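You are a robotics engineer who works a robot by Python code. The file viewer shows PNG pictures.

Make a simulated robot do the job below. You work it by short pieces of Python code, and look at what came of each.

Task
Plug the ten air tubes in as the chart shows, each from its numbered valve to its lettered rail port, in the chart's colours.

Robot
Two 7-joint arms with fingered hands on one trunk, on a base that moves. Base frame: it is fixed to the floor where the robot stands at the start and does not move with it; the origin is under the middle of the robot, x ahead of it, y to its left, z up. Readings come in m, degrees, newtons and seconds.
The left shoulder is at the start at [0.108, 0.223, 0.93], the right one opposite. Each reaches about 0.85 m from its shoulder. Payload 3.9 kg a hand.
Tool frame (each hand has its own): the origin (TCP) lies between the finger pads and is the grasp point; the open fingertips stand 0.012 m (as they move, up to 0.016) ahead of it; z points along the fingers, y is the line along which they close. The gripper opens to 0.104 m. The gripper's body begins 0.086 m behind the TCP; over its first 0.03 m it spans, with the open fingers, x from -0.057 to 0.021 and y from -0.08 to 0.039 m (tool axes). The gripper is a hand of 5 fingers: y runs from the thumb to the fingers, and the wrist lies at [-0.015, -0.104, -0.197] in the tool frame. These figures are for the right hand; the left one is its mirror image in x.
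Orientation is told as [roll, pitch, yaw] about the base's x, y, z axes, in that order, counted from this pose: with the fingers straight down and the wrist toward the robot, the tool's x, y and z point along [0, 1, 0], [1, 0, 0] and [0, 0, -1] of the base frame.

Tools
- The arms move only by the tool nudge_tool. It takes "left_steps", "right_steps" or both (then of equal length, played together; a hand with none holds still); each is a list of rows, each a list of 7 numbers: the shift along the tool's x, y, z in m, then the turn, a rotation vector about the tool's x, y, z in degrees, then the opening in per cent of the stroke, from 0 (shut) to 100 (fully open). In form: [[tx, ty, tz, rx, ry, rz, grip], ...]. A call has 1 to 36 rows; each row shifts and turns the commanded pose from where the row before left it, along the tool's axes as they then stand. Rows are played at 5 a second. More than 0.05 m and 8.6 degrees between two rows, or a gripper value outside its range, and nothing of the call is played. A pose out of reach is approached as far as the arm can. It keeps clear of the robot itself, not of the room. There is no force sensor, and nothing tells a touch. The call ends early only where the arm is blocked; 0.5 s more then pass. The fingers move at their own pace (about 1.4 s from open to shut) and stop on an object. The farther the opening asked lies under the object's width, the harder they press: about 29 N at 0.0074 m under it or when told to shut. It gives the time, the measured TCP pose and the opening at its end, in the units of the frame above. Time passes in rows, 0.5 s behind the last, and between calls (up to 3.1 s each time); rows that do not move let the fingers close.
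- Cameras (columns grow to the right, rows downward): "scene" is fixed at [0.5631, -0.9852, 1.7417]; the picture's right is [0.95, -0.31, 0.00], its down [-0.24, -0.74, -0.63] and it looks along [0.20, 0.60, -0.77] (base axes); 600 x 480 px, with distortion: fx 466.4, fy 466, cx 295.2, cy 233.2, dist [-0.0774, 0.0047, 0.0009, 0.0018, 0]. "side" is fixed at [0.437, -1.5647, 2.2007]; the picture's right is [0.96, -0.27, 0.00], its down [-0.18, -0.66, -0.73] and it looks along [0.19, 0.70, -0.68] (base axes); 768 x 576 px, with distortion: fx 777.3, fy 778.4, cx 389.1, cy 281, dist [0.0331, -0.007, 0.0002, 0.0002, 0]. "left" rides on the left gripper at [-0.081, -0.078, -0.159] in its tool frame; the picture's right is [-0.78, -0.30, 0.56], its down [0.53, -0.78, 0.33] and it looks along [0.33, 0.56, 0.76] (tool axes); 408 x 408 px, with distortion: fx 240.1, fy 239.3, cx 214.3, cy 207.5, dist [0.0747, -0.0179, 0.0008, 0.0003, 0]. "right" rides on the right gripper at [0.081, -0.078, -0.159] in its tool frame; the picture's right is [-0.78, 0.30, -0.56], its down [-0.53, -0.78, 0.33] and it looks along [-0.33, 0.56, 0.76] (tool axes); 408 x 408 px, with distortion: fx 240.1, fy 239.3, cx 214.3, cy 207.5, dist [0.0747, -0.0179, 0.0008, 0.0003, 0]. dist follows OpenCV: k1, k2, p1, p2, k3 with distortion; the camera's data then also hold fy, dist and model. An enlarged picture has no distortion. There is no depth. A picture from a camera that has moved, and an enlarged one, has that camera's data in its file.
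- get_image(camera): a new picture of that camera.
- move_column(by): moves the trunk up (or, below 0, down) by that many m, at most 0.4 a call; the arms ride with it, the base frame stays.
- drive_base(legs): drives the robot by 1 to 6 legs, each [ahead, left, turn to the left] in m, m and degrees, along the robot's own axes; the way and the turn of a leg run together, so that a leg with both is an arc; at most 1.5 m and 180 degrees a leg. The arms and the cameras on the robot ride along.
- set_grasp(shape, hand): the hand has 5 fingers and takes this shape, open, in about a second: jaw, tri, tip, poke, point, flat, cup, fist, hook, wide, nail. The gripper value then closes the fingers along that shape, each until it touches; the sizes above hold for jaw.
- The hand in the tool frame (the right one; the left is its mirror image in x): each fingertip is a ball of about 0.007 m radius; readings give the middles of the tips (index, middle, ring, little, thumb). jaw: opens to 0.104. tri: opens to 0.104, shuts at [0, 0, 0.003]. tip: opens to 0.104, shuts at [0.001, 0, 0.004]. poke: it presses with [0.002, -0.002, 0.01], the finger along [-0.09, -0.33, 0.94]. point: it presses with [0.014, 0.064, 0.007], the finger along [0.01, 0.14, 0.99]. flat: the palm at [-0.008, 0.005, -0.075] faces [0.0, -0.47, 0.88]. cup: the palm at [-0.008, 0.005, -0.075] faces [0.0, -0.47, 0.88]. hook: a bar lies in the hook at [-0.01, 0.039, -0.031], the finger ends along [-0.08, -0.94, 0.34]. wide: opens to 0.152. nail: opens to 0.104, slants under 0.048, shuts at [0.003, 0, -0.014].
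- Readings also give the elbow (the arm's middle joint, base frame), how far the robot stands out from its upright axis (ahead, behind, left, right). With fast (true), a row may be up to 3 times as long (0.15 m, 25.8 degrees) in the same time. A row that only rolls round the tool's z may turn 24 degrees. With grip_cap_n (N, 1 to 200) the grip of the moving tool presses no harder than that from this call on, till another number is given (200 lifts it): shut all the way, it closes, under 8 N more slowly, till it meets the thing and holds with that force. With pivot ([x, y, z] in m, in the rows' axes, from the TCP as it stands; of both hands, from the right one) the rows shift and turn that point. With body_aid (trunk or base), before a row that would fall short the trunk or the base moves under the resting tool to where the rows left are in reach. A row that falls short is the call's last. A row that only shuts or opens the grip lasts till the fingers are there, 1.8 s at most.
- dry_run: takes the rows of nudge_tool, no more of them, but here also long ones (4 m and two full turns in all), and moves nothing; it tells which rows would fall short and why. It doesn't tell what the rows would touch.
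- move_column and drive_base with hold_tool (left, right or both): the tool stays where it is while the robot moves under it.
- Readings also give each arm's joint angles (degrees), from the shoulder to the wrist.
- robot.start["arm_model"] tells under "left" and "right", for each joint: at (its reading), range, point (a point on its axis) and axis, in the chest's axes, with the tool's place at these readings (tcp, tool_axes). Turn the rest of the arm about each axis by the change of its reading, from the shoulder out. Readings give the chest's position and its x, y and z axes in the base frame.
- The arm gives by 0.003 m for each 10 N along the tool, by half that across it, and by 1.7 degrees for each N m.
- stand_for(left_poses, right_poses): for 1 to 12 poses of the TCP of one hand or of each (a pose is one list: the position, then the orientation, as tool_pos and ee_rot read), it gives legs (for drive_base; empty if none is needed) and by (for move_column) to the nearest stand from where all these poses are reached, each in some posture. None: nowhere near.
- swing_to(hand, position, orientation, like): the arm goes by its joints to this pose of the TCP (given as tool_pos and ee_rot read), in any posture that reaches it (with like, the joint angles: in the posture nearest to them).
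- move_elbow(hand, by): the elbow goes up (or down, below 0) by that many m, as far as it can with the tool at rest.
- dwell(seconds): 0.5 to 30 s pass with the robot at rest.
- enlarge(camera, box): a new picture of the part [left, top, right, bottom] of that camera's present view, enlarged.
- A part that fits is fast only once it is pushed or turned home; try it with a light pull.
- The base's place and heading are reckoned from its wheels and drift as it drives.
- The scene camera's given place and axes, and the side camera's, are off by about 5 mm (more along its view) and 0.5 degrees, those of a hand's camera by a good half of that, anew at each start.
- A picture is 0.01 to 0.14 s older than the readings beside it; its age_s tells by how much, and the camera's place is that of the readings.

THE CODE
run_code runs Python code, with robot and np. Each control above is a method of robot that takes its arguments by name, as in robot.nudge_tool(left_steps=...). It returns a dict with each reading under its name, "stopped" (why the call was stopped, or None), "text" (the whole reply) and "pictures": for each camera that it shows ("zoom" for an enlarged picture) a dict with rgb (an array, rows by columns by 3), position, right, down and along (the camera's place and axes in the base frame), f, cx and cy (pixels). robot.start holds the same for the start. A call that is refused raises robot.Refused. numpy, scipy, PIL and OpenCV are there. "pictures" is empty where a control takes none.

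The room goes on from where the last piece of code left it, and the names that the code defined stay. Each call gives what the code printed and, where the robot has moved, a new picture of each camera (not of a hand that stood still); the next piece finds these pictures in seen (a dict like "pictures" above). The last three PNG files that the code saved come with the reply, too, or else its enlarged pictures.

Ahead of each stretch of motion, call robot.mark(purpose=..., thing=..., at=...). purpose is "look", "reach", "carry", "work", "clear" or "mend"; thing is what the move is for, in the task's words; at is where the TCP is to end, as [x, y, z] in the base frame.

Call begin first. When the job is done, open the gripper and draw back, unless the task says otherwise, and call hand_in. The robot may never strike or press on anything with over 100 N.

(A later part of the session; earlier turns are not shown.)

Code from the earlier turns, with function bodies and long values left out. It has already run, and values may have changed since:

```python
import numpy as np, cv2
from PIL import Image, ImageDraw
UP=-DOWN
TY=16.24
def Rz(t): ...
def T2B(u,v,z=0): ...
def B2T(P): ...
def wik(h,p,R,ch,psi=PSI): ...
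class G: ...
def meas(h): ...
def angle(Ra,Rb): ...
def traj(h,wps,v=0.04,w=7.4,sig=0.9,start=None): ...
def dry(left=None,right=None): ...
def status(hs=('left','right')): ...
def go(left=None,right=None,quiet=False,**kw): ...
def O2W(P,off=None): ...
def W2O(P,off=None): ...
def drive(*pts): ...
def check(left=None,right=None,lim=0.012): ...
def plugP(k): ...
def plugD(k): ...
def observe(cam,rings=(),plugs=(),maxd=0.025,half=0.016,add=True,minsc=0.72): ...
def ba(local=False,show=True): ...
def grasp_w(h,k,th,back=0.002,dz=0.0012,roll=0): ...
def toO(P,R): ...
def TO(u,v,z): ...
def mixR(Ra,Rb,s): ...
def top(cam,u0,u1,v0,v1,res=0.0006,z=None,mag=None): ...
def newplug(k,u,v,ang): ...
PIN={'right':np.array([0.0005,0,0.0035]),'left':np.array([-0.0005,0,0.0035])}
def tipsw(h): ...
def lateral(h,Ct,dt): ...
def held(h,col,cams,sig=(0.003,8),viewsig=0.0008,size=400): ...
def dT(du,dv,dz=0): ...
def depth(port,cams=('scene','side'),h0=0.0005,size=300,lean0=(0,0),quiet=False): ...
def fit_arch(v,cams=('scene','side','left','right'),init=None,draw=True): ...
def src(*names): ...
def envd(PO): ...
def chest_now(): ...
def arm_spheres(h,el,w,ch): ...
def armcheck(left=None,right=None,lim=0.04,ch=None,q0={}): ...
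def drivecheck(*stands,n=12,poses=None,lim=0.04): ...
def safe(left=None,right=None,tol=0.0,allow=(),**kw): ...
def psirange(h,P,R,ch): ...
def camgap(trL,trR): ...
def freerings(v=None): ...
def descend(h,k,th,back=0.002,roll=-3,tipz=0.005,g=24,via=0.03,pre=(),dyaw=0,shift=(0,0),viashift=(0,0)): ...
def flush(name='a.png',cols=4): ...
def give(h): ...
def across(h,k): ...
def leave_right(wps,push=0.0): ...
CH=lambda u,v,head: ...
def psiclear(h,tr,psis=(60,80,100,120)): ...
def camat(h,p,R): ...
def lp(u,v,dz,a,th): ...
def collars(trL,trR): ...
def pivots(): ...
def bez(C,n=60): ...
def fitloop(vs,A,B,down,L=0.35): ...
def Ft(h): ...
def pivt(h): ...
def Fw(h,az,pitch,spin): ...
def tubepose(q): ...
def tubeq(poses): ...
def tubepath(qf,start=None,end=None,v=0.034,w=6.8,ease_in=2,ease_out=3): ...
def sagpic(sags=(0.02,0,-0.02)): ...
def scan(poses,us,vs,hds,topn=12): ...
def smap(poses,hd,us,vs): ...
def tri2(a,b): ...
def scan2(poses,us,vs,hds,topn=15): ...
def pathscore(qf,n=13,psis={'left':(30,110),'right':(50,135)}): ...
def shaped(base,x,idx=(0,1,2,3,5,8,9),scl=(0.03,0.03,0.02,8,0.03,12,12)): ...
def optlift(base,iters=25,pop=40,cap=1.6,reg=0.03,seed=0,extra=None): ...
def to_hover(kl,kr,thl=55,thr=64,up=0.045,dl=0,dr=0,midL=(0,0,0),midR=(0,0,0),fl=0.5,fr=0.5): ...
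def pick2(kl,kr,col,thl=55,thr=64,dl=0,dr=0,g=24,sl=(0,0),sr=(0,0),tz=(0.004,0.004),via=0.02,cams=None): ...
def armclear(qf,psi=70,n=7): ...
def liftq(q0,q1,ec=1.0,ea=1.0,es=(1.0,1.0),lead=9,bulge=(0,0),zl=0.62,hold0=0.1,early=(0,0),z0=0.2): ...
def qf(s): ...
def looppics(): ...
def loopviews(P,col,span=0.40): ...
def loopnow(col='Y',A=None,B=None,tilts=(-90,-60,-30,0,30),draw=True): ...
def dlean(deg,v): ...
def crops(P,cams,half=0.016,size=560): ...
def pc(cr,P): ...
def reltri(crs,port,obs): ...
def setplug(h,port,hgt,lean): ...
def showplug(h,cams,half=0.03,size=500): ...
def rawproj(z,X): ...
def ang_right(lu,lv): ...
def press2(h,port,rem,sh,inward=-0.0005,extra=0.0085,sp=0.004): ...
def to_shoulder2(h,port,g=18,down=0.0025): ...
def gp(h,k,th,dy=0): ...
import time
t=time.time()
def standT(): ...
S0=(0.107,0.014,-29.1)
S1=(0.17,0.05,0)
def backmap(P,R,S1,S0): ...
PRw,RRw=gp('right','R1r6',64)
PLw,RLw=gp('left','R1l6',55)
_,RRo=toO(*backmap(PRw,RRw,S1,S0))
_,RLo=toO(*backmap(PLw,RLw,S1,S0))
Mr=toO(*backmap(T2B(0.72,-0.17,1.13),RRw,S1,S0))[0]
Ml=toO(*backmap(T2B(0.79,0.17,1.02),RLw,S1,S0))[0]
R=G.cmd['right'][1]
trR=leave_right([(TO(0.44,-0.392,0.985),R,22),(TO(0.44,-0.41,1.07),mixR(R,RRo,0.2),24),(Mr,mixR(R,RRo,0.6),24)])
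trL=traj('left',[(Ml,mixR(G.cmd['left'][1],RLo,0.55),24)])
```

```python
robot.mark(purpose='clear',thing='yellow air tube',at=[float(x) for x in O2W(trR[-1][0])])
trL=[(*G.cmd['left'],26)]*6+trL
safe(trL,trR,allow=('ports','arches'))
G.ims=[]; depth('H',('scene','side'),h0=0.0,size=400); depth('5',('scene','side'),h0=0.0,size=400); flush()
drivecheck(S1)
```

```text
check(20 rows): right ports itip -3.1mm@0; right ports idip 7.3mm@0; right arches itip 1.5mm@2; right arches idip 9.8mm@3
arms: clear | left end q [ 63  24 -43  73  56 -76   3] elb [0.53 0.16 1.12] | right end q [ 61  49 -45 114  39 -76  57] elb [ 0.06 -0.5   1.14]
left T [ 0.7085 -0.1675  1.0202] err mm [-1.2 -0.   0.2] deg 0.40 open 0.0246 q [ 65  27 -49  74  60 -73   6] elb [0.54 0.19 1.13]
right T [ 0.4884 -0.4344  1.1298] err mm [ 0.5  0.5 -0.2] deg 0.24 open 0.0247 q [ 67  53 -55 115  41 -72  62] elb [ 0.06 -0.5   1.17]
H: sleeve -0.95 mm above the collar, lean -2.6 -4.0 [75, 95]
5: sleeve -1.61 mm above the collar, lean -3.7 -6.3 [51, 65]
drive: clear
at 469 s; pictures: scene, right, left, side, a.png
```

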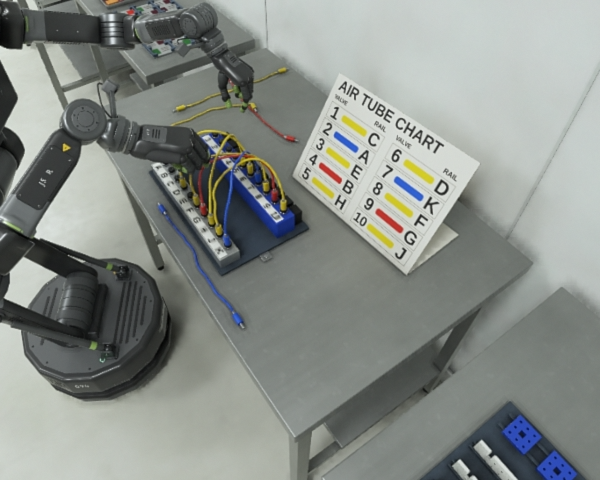

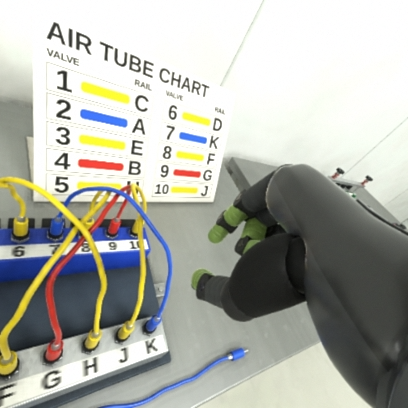

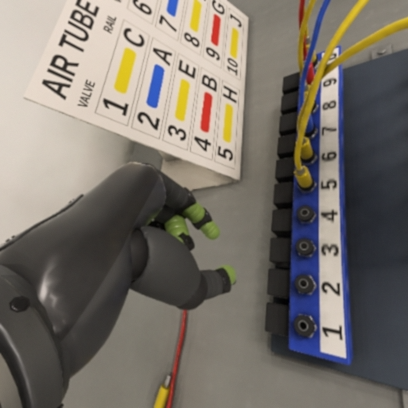

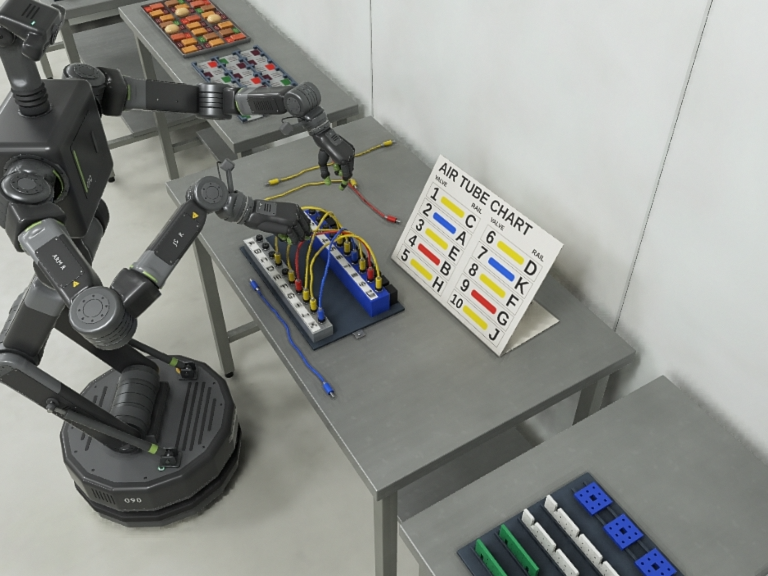

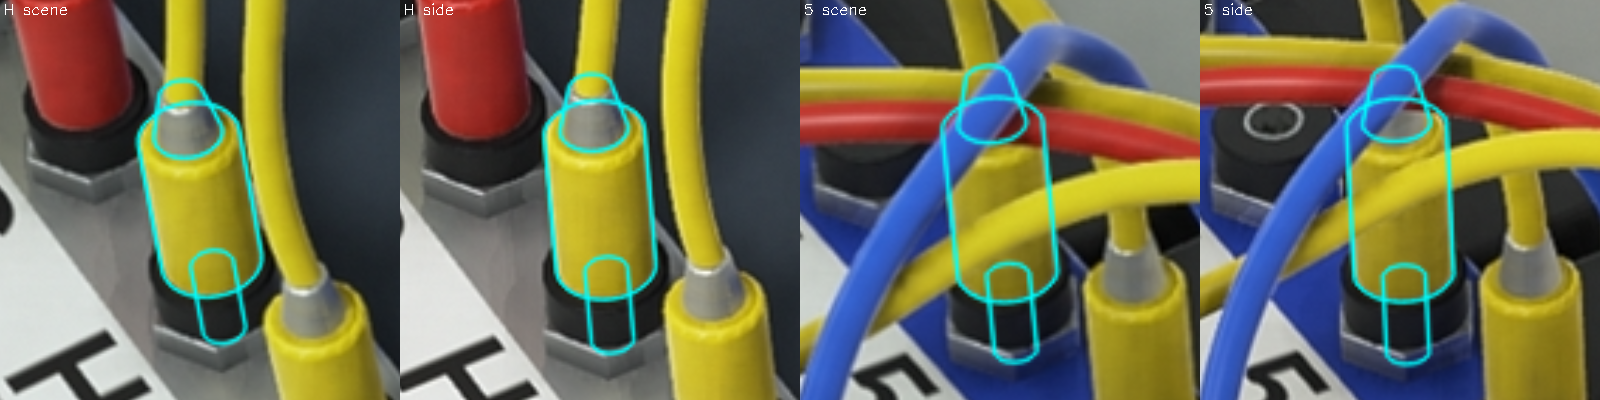

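```python
robot.mark(purpose='reach',thing='red air tube',at=[float(x) for x in T2B(0.861,-0.208,0.86)])
drive(S1); status()
G.ims=[]
observe('left',rings=freerings(),plugs=['R1l6'],half=0.014)
observe('right',rings=freerings(),plugs=['R1r6'],half=0.014)
flush()
```

```text
base [0.173 0.054 0.66 ] None
left T [0.781  0.1921 1.021 ] err mm [0. 0. 0.] deg 0.00 open 0.0246 q [ 65  27 -49  75  60 -73   6] elb [0.46 0.42 1.13]
right T [ 0.7225 -0.149   1.1298] err mm [0. 0. 0.] deg 0.00 open 0.0247 q [ 67  53 -54 115  41 -72  62] elb [ 0.39 -0.42  1.17]
left R1l6(-2.5,-2.5,-0.9deg) rim 0.80
right R1r6(-0.9,-2.3,-1.9deg) rim 0.86
at 472 s; pictures: scene, right, left, side, a.png
```

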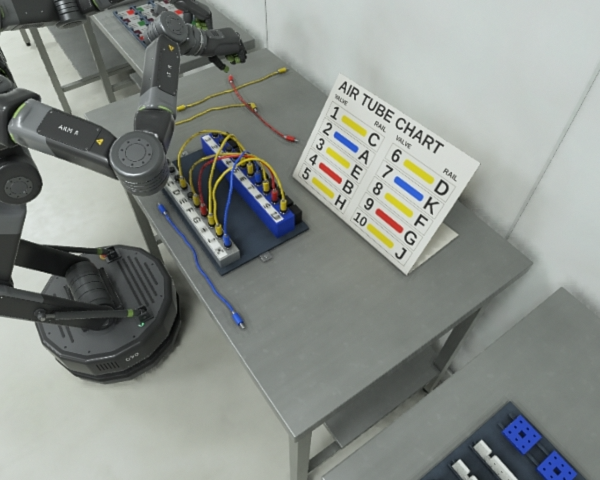

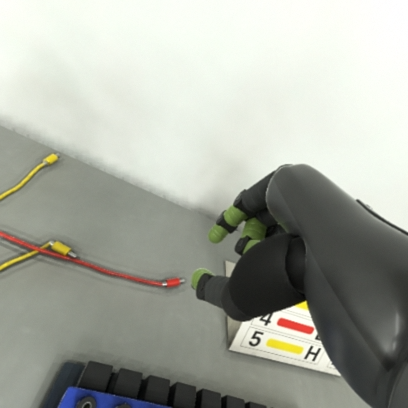

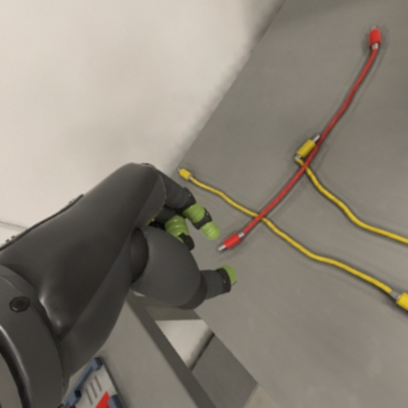

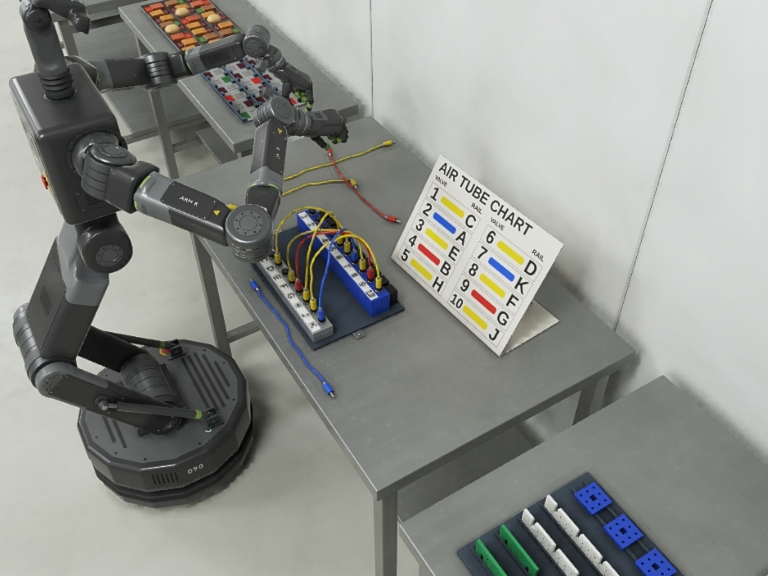

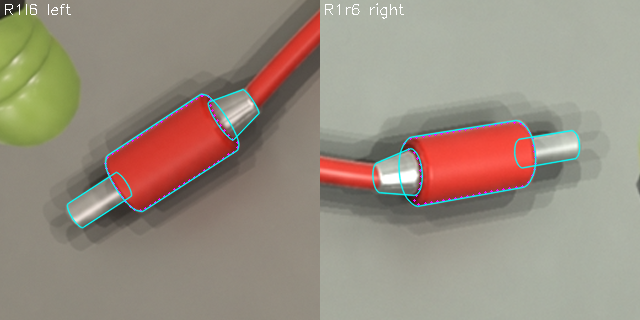

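```python
G.ims=[]
for cam in ('scene','side'): observe(cam,plugs=['R1l6','R1r6'])
ba(local=True); flush()
for k in ('R1l6','R1r6'): print(k,B2T(plugP(k)).round(4),np.degrees(G.PL[k][2])-TY)
print(G.off)
trL,trR=to_hover('R1l6','R1r6',midR=(0.02,0.02,0.0),midL=(0.01,0.0,-0.02))
print(len(trL),len(trR)); check(trL,trR); armcheck(trL,trR); psiclear('right',trR,(60,80,90,100,120)); camgap(trL,trR)
```

```text
scene R1l6(-0.6,-2.0,-1.3deg) rim 0.59 R1r6(-0.4,-1.2,-2.8deg) rim 0.35 REJECTED
side R1l6(-0.6,-2.3,-1.2deg) rim 0.54 R1r6(-0.5,-1.0,-3.2deg) rim 0.43 REJECTED
off [  0.2 -12.9] -1.05 rms 0.10
 nz left [0. 0. 0.] [0. 0. 0.]
 nz right [ 0. -0. -0.] [ 0.  0. -0.]
R1l6 [0.871  0.1684 0.8575] 63.666121706620686
R1r6 [ 0.8611 -0.21    0.8575] -59.66702308444448
[ 0.0002 -0.0129 -0.0184]
10 13
check(13 rows): clear
arms: right arches -10@12 | left end q [ 63  10 -69  53  14 -57  18] elb [0.48 0.31 1.1 ] | right end q [ 68  31 -78  60  43 -42   5] elb [ 0.45 -0.33  1.14]
60 [94, 91, 85, 78, 72, 66, 49, 29, 8, -10, -20, -25, -26]
80 [146, 144, 142, 136, 128, 111, 85, 59, 33, 11, -3, -8, -9]
90 [156, 157, 156, 156, 148, 128, 101, 74, 47, 24, 8, 2, 0]
100 [156, 158, 165, 168, 161, 141, 114, 86, 61, 37, 20, 13, 12]
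120 [156, 158, 165, 174, 174, 159, 135, 107, 80, 58, 45, 38, 36]
[235, 225, 207, 191, 182, 178, 174, 167, 155, 145, 141, 139, 139]
at 472 s; pictures: a.png
```

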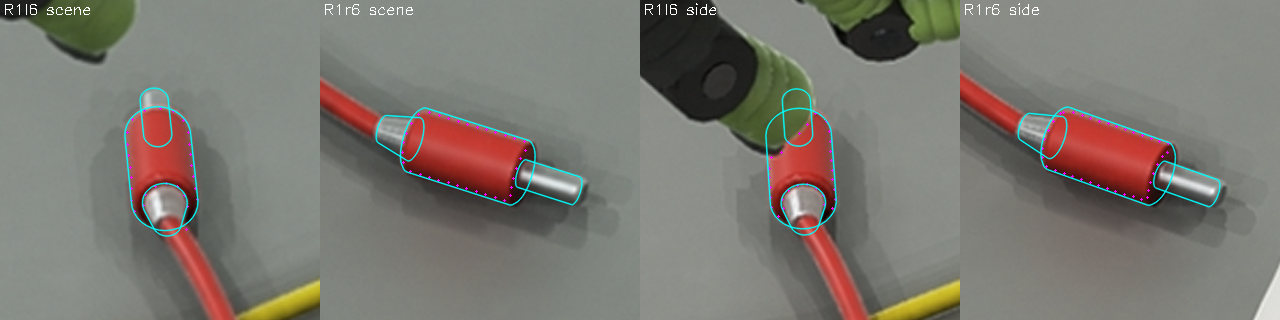

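```python
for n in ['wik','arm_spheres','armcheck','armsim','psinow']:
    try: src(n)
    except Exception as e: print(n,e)
ch=chest_now()
def psitab(h,P,R,psis=range(60,170,10)):
    for ps in psis:
        o=wik(h,P,R,ch,np.radians([float(ps)]))
        A,r=arm_spheres(h,o[1][0],o[2],ch); e=envd(A); d=np.min([e[k]-r for k in e],axis=0)
        print(ps,o[0][0].round(0),'elb',B2T(O2W(o[1][0])).round(3),'margin %.0f'%o[4][0],'clear %.0f @%d/%d'%(d.min()*1000,d.argmin(),len(d)))
print('now'); psitab('right',*G.cmd['right'])
print('pick'); psitab('right',*toO(*gp('right','R1r6',64)))
```

```text
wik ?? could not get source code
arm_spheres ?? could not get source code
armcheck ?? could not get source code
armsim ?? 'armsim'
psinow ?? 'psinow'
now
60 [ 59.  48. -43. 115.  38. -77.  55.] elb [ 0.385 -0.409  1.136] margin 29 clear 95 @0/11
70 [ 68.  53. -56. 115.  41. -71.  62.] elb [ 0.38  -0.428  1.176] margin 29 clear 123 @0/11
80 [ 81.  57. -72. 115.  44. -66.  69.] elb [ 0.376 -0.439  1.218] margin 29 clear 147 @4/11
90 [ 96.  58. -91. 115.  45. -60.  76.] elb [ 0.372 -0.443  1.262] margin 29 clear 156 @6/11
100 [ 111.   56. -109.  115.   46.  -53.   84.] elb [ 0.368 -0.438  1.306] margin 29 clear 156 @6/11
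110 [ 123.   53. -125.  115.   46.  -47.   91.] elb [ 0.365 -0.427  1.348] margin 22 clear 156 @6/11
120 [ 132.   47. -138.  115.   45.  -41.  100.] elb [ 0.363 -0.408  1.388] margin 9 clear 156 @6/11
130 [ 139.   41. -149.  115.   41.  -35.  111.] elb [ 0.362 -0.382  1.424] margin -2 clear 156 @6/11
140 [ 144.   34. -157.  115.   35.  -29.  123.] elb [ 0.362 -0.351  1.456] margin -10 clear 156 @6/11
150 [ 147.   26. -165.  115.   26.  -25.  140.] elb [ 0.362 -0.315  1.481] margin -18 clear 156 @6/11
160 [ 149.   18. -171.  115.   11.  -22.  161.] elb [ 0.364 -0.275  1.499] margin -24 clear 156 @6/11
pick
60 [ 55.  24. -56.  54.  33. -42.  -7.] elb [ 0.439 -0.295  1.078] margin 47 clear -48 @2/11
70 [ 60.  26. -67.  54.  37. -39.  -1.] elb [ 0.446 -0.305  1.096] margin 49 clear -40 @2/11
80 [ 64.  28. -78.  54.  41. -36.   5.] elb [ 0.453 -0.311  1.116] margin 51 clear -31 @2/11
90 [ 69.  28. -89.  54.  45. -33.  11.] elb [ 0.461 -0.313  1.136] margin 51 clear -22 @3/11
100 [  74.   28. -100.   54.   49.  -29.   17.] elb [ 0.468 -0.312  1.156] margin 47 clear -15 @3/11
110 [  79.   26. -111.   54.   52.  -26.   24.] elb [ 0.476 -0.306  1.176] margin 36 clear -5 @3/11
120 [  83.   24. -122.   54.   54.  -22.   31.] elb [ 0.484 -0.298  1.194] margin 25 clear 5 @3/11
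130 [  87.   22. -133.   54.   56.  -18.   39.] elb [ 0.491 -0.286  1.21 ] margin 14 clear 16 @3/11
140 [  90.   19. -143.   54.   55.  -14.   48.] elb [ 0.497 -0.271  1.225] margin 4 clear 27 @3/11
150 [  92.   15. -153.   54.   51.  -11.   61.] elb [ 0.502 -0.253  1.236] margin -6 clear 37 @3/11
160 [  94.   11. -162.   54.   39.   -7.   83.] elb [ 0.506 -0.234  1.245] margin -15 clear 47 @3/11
at 472 s; pictures: none, as the robot has not moved
```

```python
print(G.chp); c1=CH(0.173,0.04,0); print(B2T(c1[0]).round(3),B2T(O2W(ch[0])).round(3)); print(c1[1].round(3)); print(ch[1].round(3))
print(psirange('right',*gp('right','R1r6',64),c1), psirange('right',*gp('right','R1r6',64),CH(0.17,0.05,0)))
A,r=arm_spheres('right',*[wik('right',*toO(*gp('right','R1r6',64)),ch,np.radians([100.]))[i] for i in (1,2)],ch) if False else (None,None)
o=wik('right',*toO(*gp('right','R1r6',64)),ch,np.radians([100.])); A,r=arm_spheres('right',o[1][0],o[2],ch); print(np.c_[[B2T(O2W(a)) for a in A],r].round(3))
e=envd(A); print({k:((e[k]-r)*1000).round(0) for k in e})
```

```text
(np.float64(-0.02737874886363957), np.float64(1.2424), np.float64(0.5036361895872926))
[0.146 0.04  1.242] [0.149 0.049 1.244]
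[[ 0.96  -0.28   0.008]
 [ 0.28   0.96   0.002]
 [-0.009  0.     1.   ]]
[[ 0.958 -0.287  0.007]
 [ 0.287  0.958  0.001]
 [-0.007  0.001  1.   ]]
(np.float64(1.0225343132020253), (-135, 135)) (np.float64(1.1208472724116207), (-135, 135))
[[ 0.468 -0.312  1.156  0.068]
 [ 0.511 -0.293  1.136  0.06 ]
 [ 0.554 -0.275  1.116  0.055]
 [ 0.597 -0.257  1.097  0.05 ]
 [ 0.639 -0.239  1.077  0.05 ]
 [ 0.682 -0.221  1.057  0.05 ]
 [ 0.725 -0.203  1.037  0.06 ]
 [ 0.278 -0.22   1.215  0.06 ]
 [ 0.326 -0.243  1.2    0.06 ]
 [ 0.373 -0.266  1.185  0.06 ]
 [ 0.421 -0.289  1.171  0.06 ]]
{'table': array([237., 226., 211., 196., 176., 157., 127., 322., 296., 276., 260.]), 'valves': array([217., 187., 158., 135., 114.,  95.,  76., 393., 349., 305., 264.]), 'rail': array([197., 186., 174., 171., 173., 185., 195., 314., 280., 249., 224.]), 'ports': array([161., 149., 137., 108.,  84.,  75.,  68., 300., 259., 224., 195.]), 'chart': array([355., 317., 279., 242., 203., 169., 132., 567., 515., 464., 413.]), 'arches': array([ 60.,  23., -10., -15.,  13.,  42.,  60., 243., 194., 148., 105.])}
at 472 s; pictures: none, as the robot has not moved
```

```python
for dr in (-15,-22):
    for th in (64,60):
        print('dr',dr,'th',th); psitab('right',*toO(*gp('right','R1r6',th,dr)),psis=(70,80,90,100,110,120))
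print(B2T(G.arch['6'][G.arch['6'][:,2].argmax()]))
```

```text
dr -15 th 64
70 [ 61.  22. -69.  51.  25. -48.  21.] elb [ 0.457 -0.282  1.098] margin 45 clear -30 @2/11
80 [ 65.  23. -80.  51.  30. -46.  26.] elb [ 0.464 -0.287  1.117] margin 46 clear -24 @2/11
90 [ 70.  23. -90.  51.  35. -43.  31.] elb [ 0.472 -0.289  1.136] margin 46 clear -16 @2/11
100 [  74.   23. -101.   51.   40.  -41.   37.] elb [ 0.479 -0.287  1.155] margin 46 clear -4 @2/11
110 [  79.   22. -112.   51.   45.  -38.   42.] elb [ 0.486 -0.281  1.174] margin 35 clear 8 @2/11
120 [  83.   20. -123.   51.   49.  -34.   47.] elb [ 0.492 -0.273  1.191] margin 24 clear 21 @2/11
dr -15 th 60
70 [ 61.  21. -70.  52.  19. -50.  23.] elb [ 0.458 -0.276  1.095] margin 44 clear -25 @2/11
80 [ 65.  22. -80.  52.  25. -48.  28.] elb [ 0.465 -0.281  1.114] margin 45 clear -21 @2/11
90 [ 69.  22. -91.  52.  30. -46.  34.] elb [ 0.473 -0.283  1.133] margin 45 clear -13 @2/11
100 [  74.   22. -102.   52.   35.  -44.   39.] elb [ 0.48  -0.281  1.152] margin 45 clear -3 @2/11
110 [  78.   21. -112.   52.   40.  -41.   45.] elb [ 0.487 -0.275  1.171] margin 35 clear 9 @2/11
120 [  82.   19. -123.   52.   45.  -38.   50.] elb [ 0.494 -0.266  1.188] margin 24 clear 22 @2/11
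dr -22 th 64
70 [ 62.  19. -70.  48.  21. -52.  28.] elb [ 0.464 -0.267  1.101] margin 42 clear -15 @2/11
80 [ 66.  20. -80.  48.  27. -50.  33.] elb [ 0.471 -0.271  1.118] margin 43 clear -12 @2/11
90 [ 70.  20. -91.  48.  33. -48.  38.] elb [ 0.477 -0.273  1.136] margin 43 clear -5 @2/11
100 [  74.   20. -102.   48.   39.  -46.   43.] elb [ 0.484 -0.271  1.154] margin 43 clear 5 @2/11
110 [  78.   19. -112.   48.   45.  -43.   47.] elb [ 0.49  -0.266  1.171] margin 35 clear 16 @2/11
120 [  82.   17. -123.   48.   51.  -40.   51.] elb [ 0.496 -0.257  1.188] margin 24 clear 28 @2/11
dr -22 th 60
70 [ 62.  18. -71.  48.  17. -54.  29.] elb [ 0.465 -0.259  1.098] margin 41 clear -13 @1/11
80 [ 66.  19. -81.  48.  23. -53.  34.] elb [ 0.472 -0.263  1.115] margin 42 clear -7 @1/11
90 [ 70.  19. -92.  48.  29. -51.  39.] elb [ 0.479 -0.264  1.133] margin 42 clear 1 @2/11
100 [  74.   18. -102.   48.   35.  -48.   44.] elb [ 0.486 -0.262  1.151] margin 41 clear 9 @2/11
110 [  78.   17. -112.   48.   41.  -46.   48.] elb [ 0.492 -0.257  1.168] margin 35 clear 20 @2/11
120 [  81.   16. -123.   48.   47.  -43.   52.] elb [ 0.498 -0.249  1.184] margin 24 clear 32 @2/11
[ 0.5847 -0.2844  1.0731]
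at 472 s; pictures: none, as the robot has not moved
```

```python
newplug('R1r7',0.842,-0.132,-83); newplug('R1l7',0.846,0.247,86)
psitab('right',*toO(*gp('right','R1r7',64)),psis=(70,80,90,100))
psitab('left',*toO(*gp('left','R1l7',55)),psis=(50,70,90))
psitab('left',*toO(*gp('left','R1l6',55)),psis=(50,70,90))
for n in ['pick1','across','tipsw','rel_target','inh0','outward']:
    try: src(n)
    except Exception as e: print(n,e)
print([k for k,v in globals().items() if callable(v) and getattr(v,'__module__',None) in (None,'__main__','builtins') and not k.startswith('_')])
```

```text
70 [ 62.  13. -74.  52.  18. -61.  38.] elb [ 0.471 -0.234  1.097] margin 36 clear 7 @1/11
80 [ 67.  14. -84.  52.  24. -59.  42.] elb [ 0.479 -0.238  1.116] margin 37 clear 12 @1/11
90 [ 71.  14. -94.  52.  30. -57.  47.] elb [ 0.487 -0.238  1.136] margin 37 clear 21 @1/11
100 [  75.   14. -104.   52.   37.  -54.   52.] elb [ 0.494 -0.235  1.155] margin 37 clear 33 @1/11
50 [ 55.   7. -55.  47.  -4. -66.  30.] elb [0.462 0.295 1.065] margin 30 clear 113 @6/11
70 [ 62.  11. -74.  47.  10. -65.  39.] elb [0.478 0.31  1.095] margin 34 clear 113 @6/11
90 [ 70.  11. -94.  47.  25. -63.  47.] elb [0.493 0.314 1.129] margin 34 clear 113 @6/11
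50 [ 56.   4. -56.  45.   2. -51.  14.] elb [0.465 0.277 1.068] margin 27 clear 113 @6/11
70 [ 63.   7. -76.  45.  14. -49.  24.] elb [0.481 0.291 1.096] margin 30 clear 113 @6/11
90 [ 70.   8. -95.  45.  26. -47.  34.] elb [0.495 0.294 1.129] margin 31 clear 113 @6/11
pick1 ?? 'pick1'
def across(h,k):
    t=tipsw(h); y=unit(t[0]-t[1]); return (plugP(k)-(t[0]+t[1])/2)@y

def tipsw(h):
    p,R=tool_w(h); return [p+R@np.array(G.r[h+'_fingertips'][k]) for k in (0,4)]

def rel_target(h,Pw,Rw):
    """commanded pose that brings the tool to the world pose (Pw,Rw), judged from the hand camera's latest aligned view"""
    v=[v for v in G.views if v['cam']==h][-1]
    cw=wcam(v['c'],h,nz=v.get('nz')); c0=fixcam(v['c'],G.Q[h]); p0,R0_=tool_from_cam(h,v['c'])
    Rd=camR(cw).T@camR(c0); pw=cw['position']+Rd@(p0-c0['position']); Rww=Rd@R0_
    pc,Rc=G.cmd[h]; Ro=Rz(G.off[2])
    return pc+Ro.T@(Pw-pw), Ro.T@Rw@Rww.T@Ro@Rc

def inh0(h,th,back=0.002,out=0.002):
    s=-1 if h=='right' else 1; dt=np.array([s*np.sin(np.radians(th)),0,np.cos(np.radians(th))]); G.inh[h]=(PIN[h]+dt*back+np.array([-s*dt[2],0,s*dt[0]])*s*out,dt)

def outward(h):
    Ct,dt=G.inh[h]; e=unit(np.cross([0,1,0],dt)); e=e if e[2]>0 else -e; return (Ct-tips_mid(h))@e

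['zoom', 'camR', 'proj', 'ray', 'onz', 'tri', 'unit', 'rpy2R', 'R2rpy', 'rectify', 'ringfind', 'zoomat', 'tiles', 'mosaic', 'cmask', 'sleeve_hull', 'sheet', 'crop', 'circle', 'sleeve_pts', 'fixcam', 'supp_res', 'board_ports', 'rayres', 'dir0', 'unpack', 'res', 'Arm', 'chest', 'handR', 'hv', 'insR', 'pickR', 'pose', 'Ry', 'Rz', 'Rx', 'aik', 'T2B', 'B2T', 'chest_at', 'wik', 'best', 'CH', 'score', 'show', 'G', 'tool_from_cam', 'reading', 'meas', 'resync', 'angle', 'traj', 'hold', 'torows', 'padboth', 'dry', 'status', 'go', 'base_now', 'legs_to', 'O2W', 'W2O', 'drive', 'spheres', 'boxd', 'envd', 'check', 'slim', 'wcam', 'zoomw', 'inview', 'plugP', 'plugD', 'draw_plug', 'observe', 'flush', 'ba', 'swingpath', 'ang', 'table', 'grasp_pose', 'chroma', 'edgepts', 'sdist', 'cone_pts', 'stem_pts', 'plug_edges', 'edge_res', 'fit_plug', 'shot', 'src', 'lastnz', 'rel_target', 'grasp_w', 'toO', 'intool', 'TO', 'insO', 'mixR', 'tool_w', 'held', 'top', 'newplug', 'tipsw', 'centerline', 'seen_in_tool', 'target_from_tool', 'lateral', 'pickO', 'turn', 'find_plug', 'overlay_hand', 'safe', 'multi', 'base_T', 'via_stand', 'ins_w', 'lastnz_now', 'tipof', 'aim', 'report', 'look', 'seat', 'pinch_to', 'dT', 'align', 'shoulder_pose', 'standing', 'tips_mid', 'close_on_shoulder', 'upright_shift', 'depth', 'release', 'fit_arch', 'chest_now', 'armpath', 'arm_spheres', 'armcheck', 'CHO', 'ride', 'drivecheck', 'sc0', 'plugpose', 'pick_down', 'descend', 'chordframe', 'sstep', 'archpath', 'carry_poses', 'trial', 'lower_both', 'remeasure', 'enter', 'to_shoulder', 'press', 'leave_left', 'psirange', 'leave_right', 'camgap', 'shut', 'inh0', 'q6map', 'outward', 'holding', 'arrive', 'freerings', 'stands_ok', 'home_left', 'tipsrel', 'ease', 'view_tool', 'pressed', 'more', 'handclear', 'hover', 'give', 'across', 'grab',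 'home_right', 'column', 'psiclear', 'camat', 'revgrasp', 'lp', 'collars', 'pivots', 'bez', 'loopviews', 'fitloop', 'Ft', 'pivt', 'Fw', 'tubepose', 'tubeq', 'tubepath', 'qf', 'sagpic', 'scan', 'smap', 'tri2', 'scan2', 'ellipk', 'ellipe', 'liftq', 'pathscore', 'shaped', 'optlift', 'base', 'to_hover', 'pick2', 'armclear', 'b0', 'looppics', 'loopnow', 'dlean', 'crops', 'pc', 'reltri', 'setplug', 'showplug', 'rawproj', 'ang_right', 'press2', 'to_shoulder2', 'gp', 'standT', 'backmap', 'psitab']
at 472 s; pictures: none, as the robot has not moved
```

```python
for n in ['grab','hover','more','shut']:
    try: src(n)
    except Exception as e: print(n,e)
trL,trR=to_hover('R1l6','R1r7',dl=6,midR=(0.02,0.03,0.0),midL=(0.01,0.0,-0.02))
print(len(trL),len(trR)); check(trL,trR); armcheck(trL,trR); psiclear('right',trR,(70,80,90)); camgap(trL,trR)
```

```text
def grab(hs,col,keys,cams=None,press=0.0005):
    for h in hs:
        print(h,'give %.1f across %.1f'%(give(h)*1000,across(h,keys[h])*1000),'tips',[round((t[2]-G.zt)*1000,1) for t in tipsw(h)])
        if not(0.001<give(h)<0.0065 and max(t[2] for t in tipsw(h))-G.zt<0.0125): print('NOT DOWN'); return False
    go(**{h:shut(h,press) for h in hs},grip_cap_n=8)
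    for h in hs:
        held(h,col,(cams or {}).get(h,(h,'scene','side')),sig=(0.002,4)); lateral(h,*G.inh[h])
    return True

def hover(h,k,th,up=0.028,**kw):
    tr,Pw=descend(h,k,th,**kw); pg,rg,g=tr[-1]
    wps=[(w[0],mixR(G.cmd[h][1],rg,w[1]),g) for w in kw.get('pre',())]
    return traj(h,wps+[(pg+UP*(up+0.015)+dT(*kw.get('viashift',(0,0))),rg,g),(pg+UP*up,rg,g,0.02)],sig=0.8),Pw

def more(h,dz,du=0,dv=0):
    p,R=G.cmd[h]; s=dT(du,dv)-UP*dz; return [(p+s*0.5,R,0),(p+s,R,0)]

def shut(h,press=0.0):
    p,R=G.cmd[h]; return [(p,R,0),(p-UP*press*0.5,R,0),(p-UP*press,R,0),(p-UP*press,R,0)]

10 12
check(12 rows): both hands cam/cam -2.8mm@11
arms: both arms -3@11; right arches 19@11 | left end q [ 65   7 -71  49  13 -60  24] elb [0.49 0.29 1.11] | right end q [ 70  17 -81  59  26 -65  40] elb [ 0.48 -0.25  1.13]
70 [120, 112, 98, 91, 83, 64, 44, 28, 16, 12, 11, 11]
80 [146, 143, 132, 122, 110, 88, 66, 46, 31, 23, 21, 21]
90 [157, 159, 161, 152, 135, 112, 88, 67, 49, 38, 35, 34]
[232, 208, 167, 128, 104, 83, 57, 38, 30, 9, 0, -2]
at 472 s; pictures: none, as the robot has not moved
```

```python
robot.mark(purpose='reach',thing='red air tube',at=[float(x) for x in plugP('R1l6')])
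trL,_=to_hover('R1l6','R1r7',dl=4,midL=(0.01,0.0,-0.02))
safe(trL)
G.ims=[]; observe('left',plugs=['R1l6']); ba(local=True); flush()
print(B2T(plugP('R1l6')).round(4),np.degrees(G.PL['R1l6'][2])-TY)
```

```text
check(10 rows): clear
arms: clear | left end q [ 65   8 -71  51  14 -59  23] elb [0.49 0.3  1.11]
left T [0.866  0.1818 0.9059] err mm [ 2.1 -1.3  0.2] deg 0.29 open 0.0246 q [ 64   8 -70  52  13 -59  23] elb [0.48 0.31 1.1 ]
left R1l6(2.3,-0.7,0.5deg) rim 0.76
off [ -1.3 -12.7] -1.05 rms 0.14
 nz right [ 0. -0. -0.] [ 0.  0. -0.]
 nz left [ 0.1  0.6 -0.3] [-0.05  0.01  0.01]
[0.8709 0.1684 0.8575] 63.7789743314534
at 474 s; pictures: scene, left, side, a.png
```

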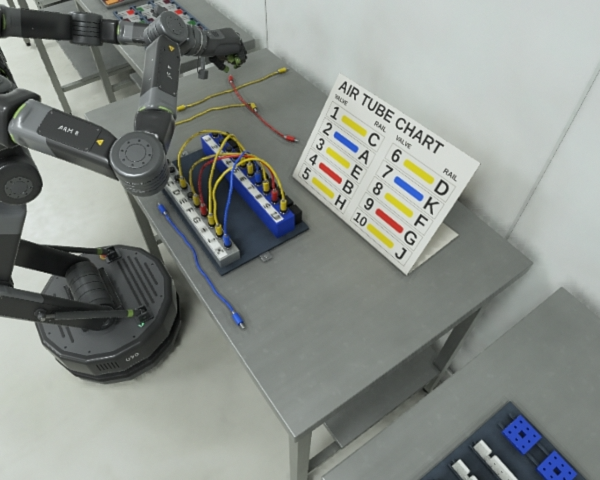

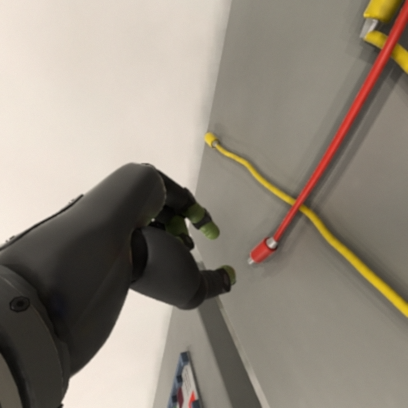

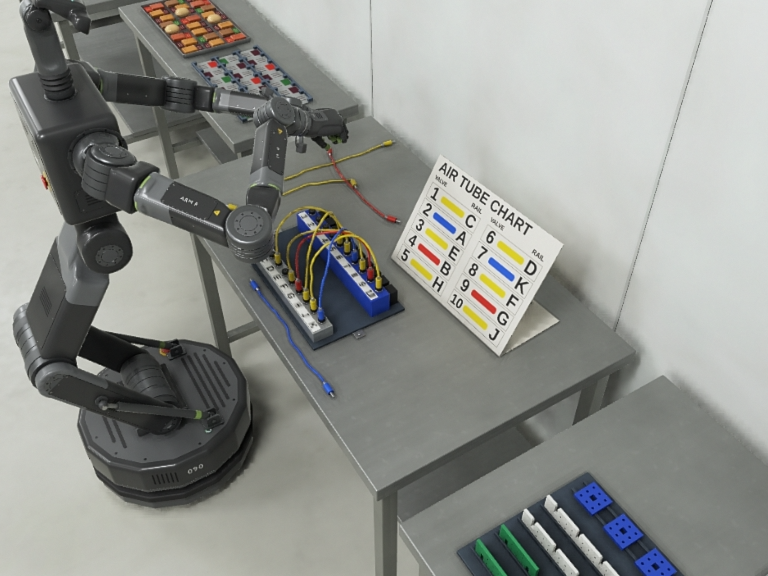

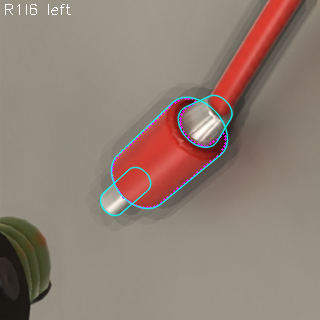

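```python
def pick1(h,k,col,th,dy=0,g=24,sh=(0,0),tz=0.004,via=0.02,cams=None,other=None):
    tr,P_=descend(h,k,th,g=g,via=via,dyaw=dy,back=0.001,tipz=tz,shift=sh)
    safe(**{h:tr},grip_cap_n=8); G.ims=[]
    al=[round(float((t-plugP(k))@plugD(k))*1000,1) for t in tipsw(h)]; tz_=[round(float(t[2]-G.zt)*1000,1) for t in tipsw(h)]; gv=give(h); ac=across(h,k)
    print(h,'along',al,'tips',tz_,'give %.1f across %.1f'%(gv*1000,ac*1000))
    if not(abs(np.mean(al))<5 and abs(ac)<0.004 and max(tz_)<11.5 and gv<0.0068): print('NOT CLOSED'); return False
    p,R=G.cmd[h]; s=R[:,1]*ac*0.5-UP*np.clip(0.0032-gv,0,0.002)
    go(**{h:[(p+s*0.6,R,0),(p+s,R,0),(p+s,R,0),(p+s,R,0)]},grip_cap_n=8)
    held(h,col,cams or (h,'scene','side'),sig=(0.002,4)); lateral(h,*G.inh[h]); return True
pick1('left','R1l6','R',55,dy=3,cams=('left',)); flush()
```

```text
check(5 rows): left table ttip -3.5mm@4; left table idip 7.9mm@4
arms: clear | left end q [ 61   5 -70  43  10 -51  23] elb [0.48 0.28 1.09]
left T [0.8674 0.181  0.8614] err mm [ 3.5 -2.6  4.1] deg 0.25 open 0.0258 q [ 62   5 -70  43  10 -52  23] elb [0.47 0.29 1.09]
left along [-1.5, -0.6] tips [8.6, 8.9] give 4.1 across -1.7
left T [0.8673 0.1807 0.8621] err mm [ 4.4 -3.1  4.7] deg 0.56 open 0.0066 q [ 61   5 -70  43  10 -52  24] elb [0.47 0.29 1.09]
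left in hand [-0.  -0.3  5.5] theta 54.6 side -0.9 dirT [ 0.384  0.923 -0.007] sd [1.2 1.5 1.  1.7 1.2] shift [[0.1, -0.1]] [174]
  plug against the tips: outward 1.5, along 0.1, across 0.4 mm
at 477 s; pictures: scene, left, side, a.png
```

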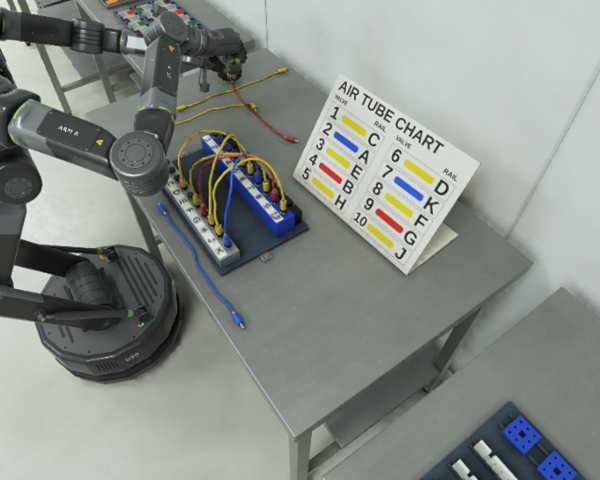

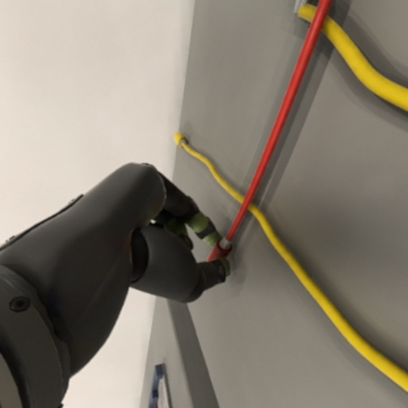

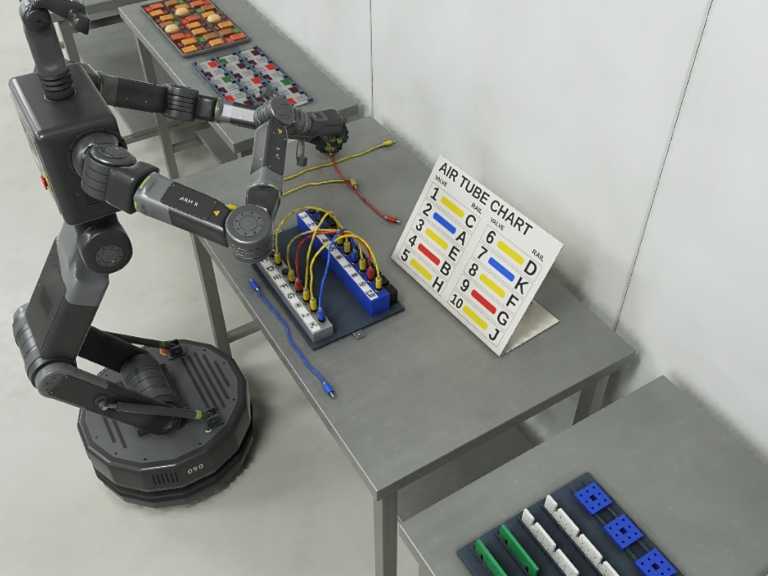

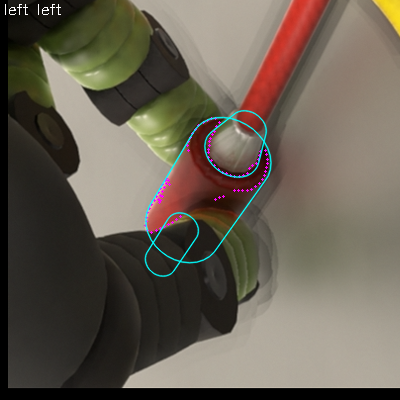

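```python
newplug('R1r7',0.842,-0.118,-83); newplug('R1l7',0.846,0.262,86)
p,R=G.cmd['left']; pm=meas('left')[0]; R2=Rz(np.radians(19.5))@R; Ct=G.inh['left'][0]
Cend=W2O(T2B(0.846,0.262,G.zp+0.007)); pe=Cend-R2@Ct
p1=pm+UP*0.005
trL=traj('left',[(p1,R,0,0.008),((p1+pe)/2+dT(0.002,0),mixR(R,R2,0.6),0,0.018),(pe,R2,0,0.018)],sig=0.8)
_,trR=to_hover('R1l7','R1r7',midR=(0.02,0.02,0.0))
print(len(trL),len(trR)); camgap(trL,trR); psiclear('right',trR,(70,80,90)); check(trL,trR); armcheck(trL,trR)
```

```text
10 12
[232, 223, 210, 199, 166, 132, 104, 84, 72, 66, 56, 54]
70 [121, 113, 99, 92, 83, 64, 45, 29, 20, 18, 19, 19]
80 [146, 144, 132, 122, 110, 88, 66, 47, 34, 29, 28, 28]
90 [157, 159, 161, 152, 135, 112, 90, 68, 51, 43, 41, 40]
check(12 rows): left table ttip -2.2mm@0; left table idip 8.6mm@0
arms: right arches 26@11; both arms 54@11 | left end q [ 60  12 -68  50   7 -67  34] elb [0.47 0.32 1.09] | right end q [ 70  15 -81  57  26 -65  40] elb [ 0.48 -0.24  1.13]
at 477 s; pictures: none, as the robot has not moved
```

```python
robot.mark(purpose='carry',thing='red air tube',at=[float(x) for x in O2W(pe)])
safe(trL,trR)
G.ims=[]; held('left','R',('left',)); lateral('left',*G.inh['left'])
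G.ims.append(top('scene',0.76,0.92,-0.22,0.0,res=0.0004)); flush()
```

```text
check(12 rows): left table ttip -2.2mm@0; left table idip 8.6mm@0
arms: right arches 26@11; both arms 54@11 | left end q [ 60  12 -68  50   7 -67  34] elb [0.47 0.32 1.09] | right end q [ 70  15 -81  57  26 -65  40] elb [ 0.48 -0.24  1.13]
left T [0.8425 0.2759 0.8684] err mm [ 2.   1.1 -0.6] deg 0.29 open 0.008 q [ 60  12 -68  50   7 -67  35] elb [0.47 0.33 1.09]
right T [ 0.8439 -0.099   0.9064] err mm [0.9 0.7 0.5] deg 0.33 open 0.0247 q [ 68  16 -79  59  24 -66  40] elb [ 0.48 -0.24  1.13]
left in hand [ 0.2 -0.8  6. ] theta 54.7 side -0.5 dirT [ 0.056  0.998 -0.008] sd [1.  2.3 1.3 1.9 1.2] shift [[-0.0, -0.0]] [153]
  plug against the tips: outward 2.0, along 0.7, across 0.6 mm
at 481 s; pictures: scene, right, left, side, a.png
```

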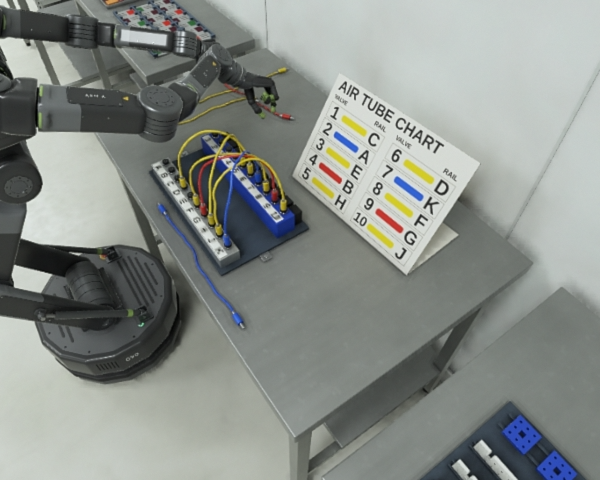

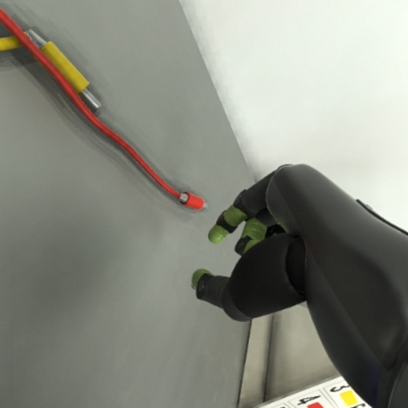

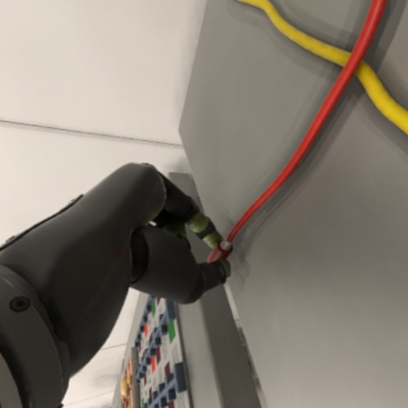

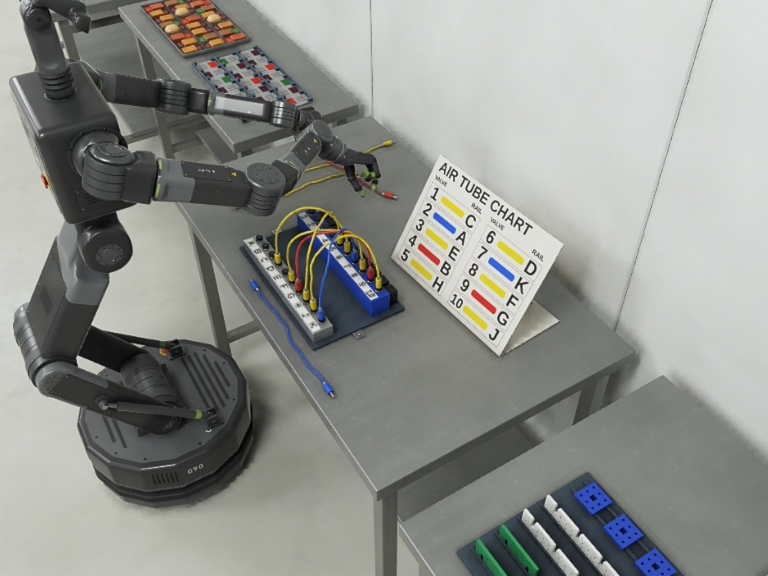

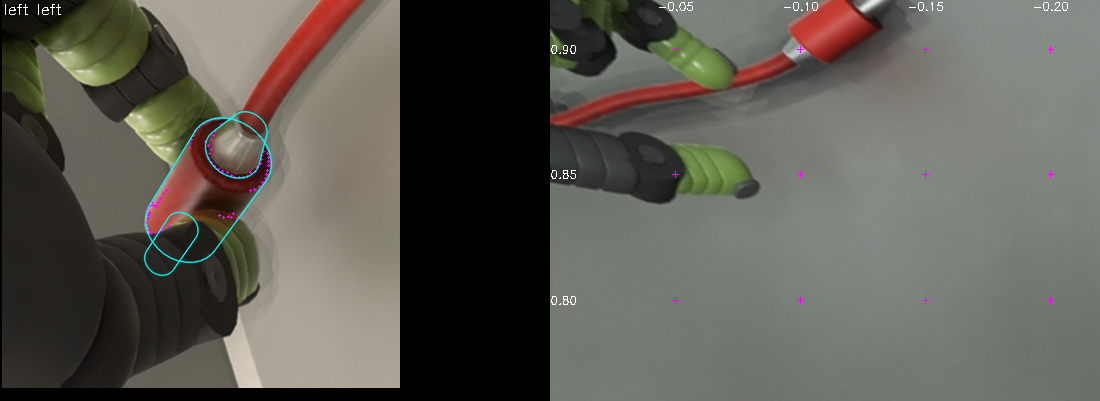

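```python
newplug('R1r8',0.908,-0.113,-55); G.ims=[]
for cam in ('right','scene','side'): observe(cam,plugs=['R1r8'])
ba(local=True); flush(); print(B2T(plugP('R1r8')).round(4),np.degrees(G.PL['R1r8'][2])-TY)
ch=chest_now()
for dr in (0,-6):
    psitab('right',*toO(*gp('right','R1r8',64,dr)),psis=(70,80,90,100))
Image.fromarray(top('side',0.70,1.0,-0.22,0.3,res=0.0005)).save('b.png')
```

```text
right R1r8(2.1,-0.0,-1.6deg) rim 0.86
scene R1r8(1.2,-0.3,-0.9deg) rim 0.43 REJECTED
side R1r8(1.2,-0.0,-2.4deg) rim 0.38 REJECTED
off [ -1.3 -12.7] -1.05 rms 0.14
 nz left [ 0.1  0.6 -0.3] [-0.05  0.01  0.01]
 nz right [-0.2  0.   0.1] [-0.   -0.03  0.  ]
[ 0.9097 -0.1135  0.8575] -56.31821716700621
70 [ 68.   3. -72.  20.  50. -30. -15.] elb [ 0.49  -0.176  1.125] margin 18 clear 50 @1/11
80 [ 70.   4. -82.  20.  58. -28. -13.] elb [ 0.492 -0.177  1.131] margin 18 clear 51 @1/11
90 [ 71.   4. -92.  20.  67. -26. -11.] elb [ 0.494 -0.177  1.137] margin 18 clear 53 @1/11
100 [  73.    4. -102.   20.   75.  -25.  -10.] elb [ 0.496 -0.177  1.143] margin 18 clear 56 @1/11
Traceback (most recent call last):
  File "code308", line 6, in <module>
    psitab('right',*toO(*gp('right','R1r8',64,dr)),psis=(70,80,90,100))
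    ~~~~~~^^^^^^^^^^^^^^^^^^^^^^^^^^^^^^^^^^^^^^^^^^^^^^^^^^^^^^^^^^^^^
  File "code299", line 8, in psitab
    A,r=arm_spheres(h,o[1][0],o[2],ch); e=envd(A); d=np.min([e[k]-r for k in e],axis=0)
                      ~^^^
TypeError: 'NoneType' object is not subscriptable
at 481 s; pictures: a.png
```

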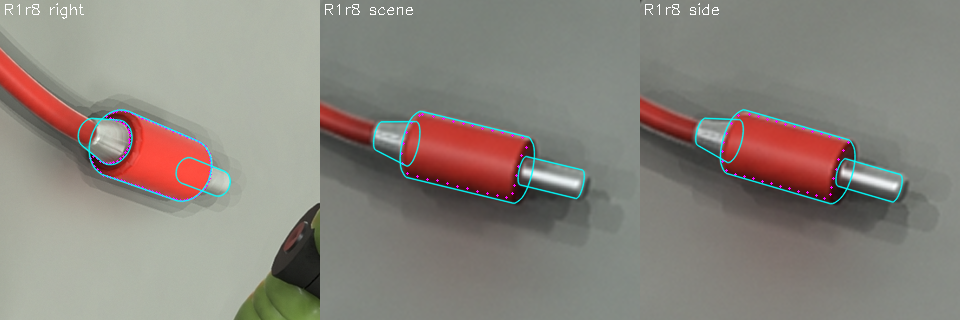

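```python
robot.mark(purpose='reach',thing='red air tube',at=[float(x) for x in plugP('R1r8')])
P_,R_=toO(*gp('right','R1r8',64,3)); p,R=G.cmd['right']
tr=traj('right',[((p+P_)/2*[1,1,0]+UP*(p[2]),mixR(R,R_,0.6),24),(P_+UP*0.033,R_,24,0.022)],sig=0.9)
psitab('right',P_,R_,psis=(80,))
safe(right=tr)
G.ims=[]; observe('right',plugs=['R1r8']); ba(local=True); flush(); print(B2T(plugP('R1r8')).round(4),np.degrees(G.PL['R1r8'][2])-TY)
```

```text
80 [ 70.   5. -82.  21.  63. -27. -19.] elb [ 0.492 -0.182  1.131] margin 19 clear 46 @1/11
check(8 rows): clear
arms: right arches 18@3; both arms 56@0 | right end q [ 71  10 -77  32  54 -34 -13] elb [ 0.49 -0.21  1.14]
right T [ 0.9106 -0.0945  0.8916] err mm [ 1.1 -0.1  0.7] deg 0.09 open 0.0247 q [ 70  10 -76  33  52 -34 -12] elb [ 0.49 -0.2   1.14]
right R1r8(1.1,-0.6,-0.8deg) rim 0.76
off [ -1.3 -12.7] -1.05 rms 0.16
 nz left [ 0.1  0.5 -0.3] [-0.05  0.01  0.01]
 nz right [-0.   0.1  0.2] [-0.01 -0.01  0.  ]
 nz right [-0.4 -0.1  0.1] [ 0.02 -0.04  0.02]
[ 0.9101 -0.1139  0.8575] -56.32899746480055
at 483 s; pictures: scene, right, side, a.png
```

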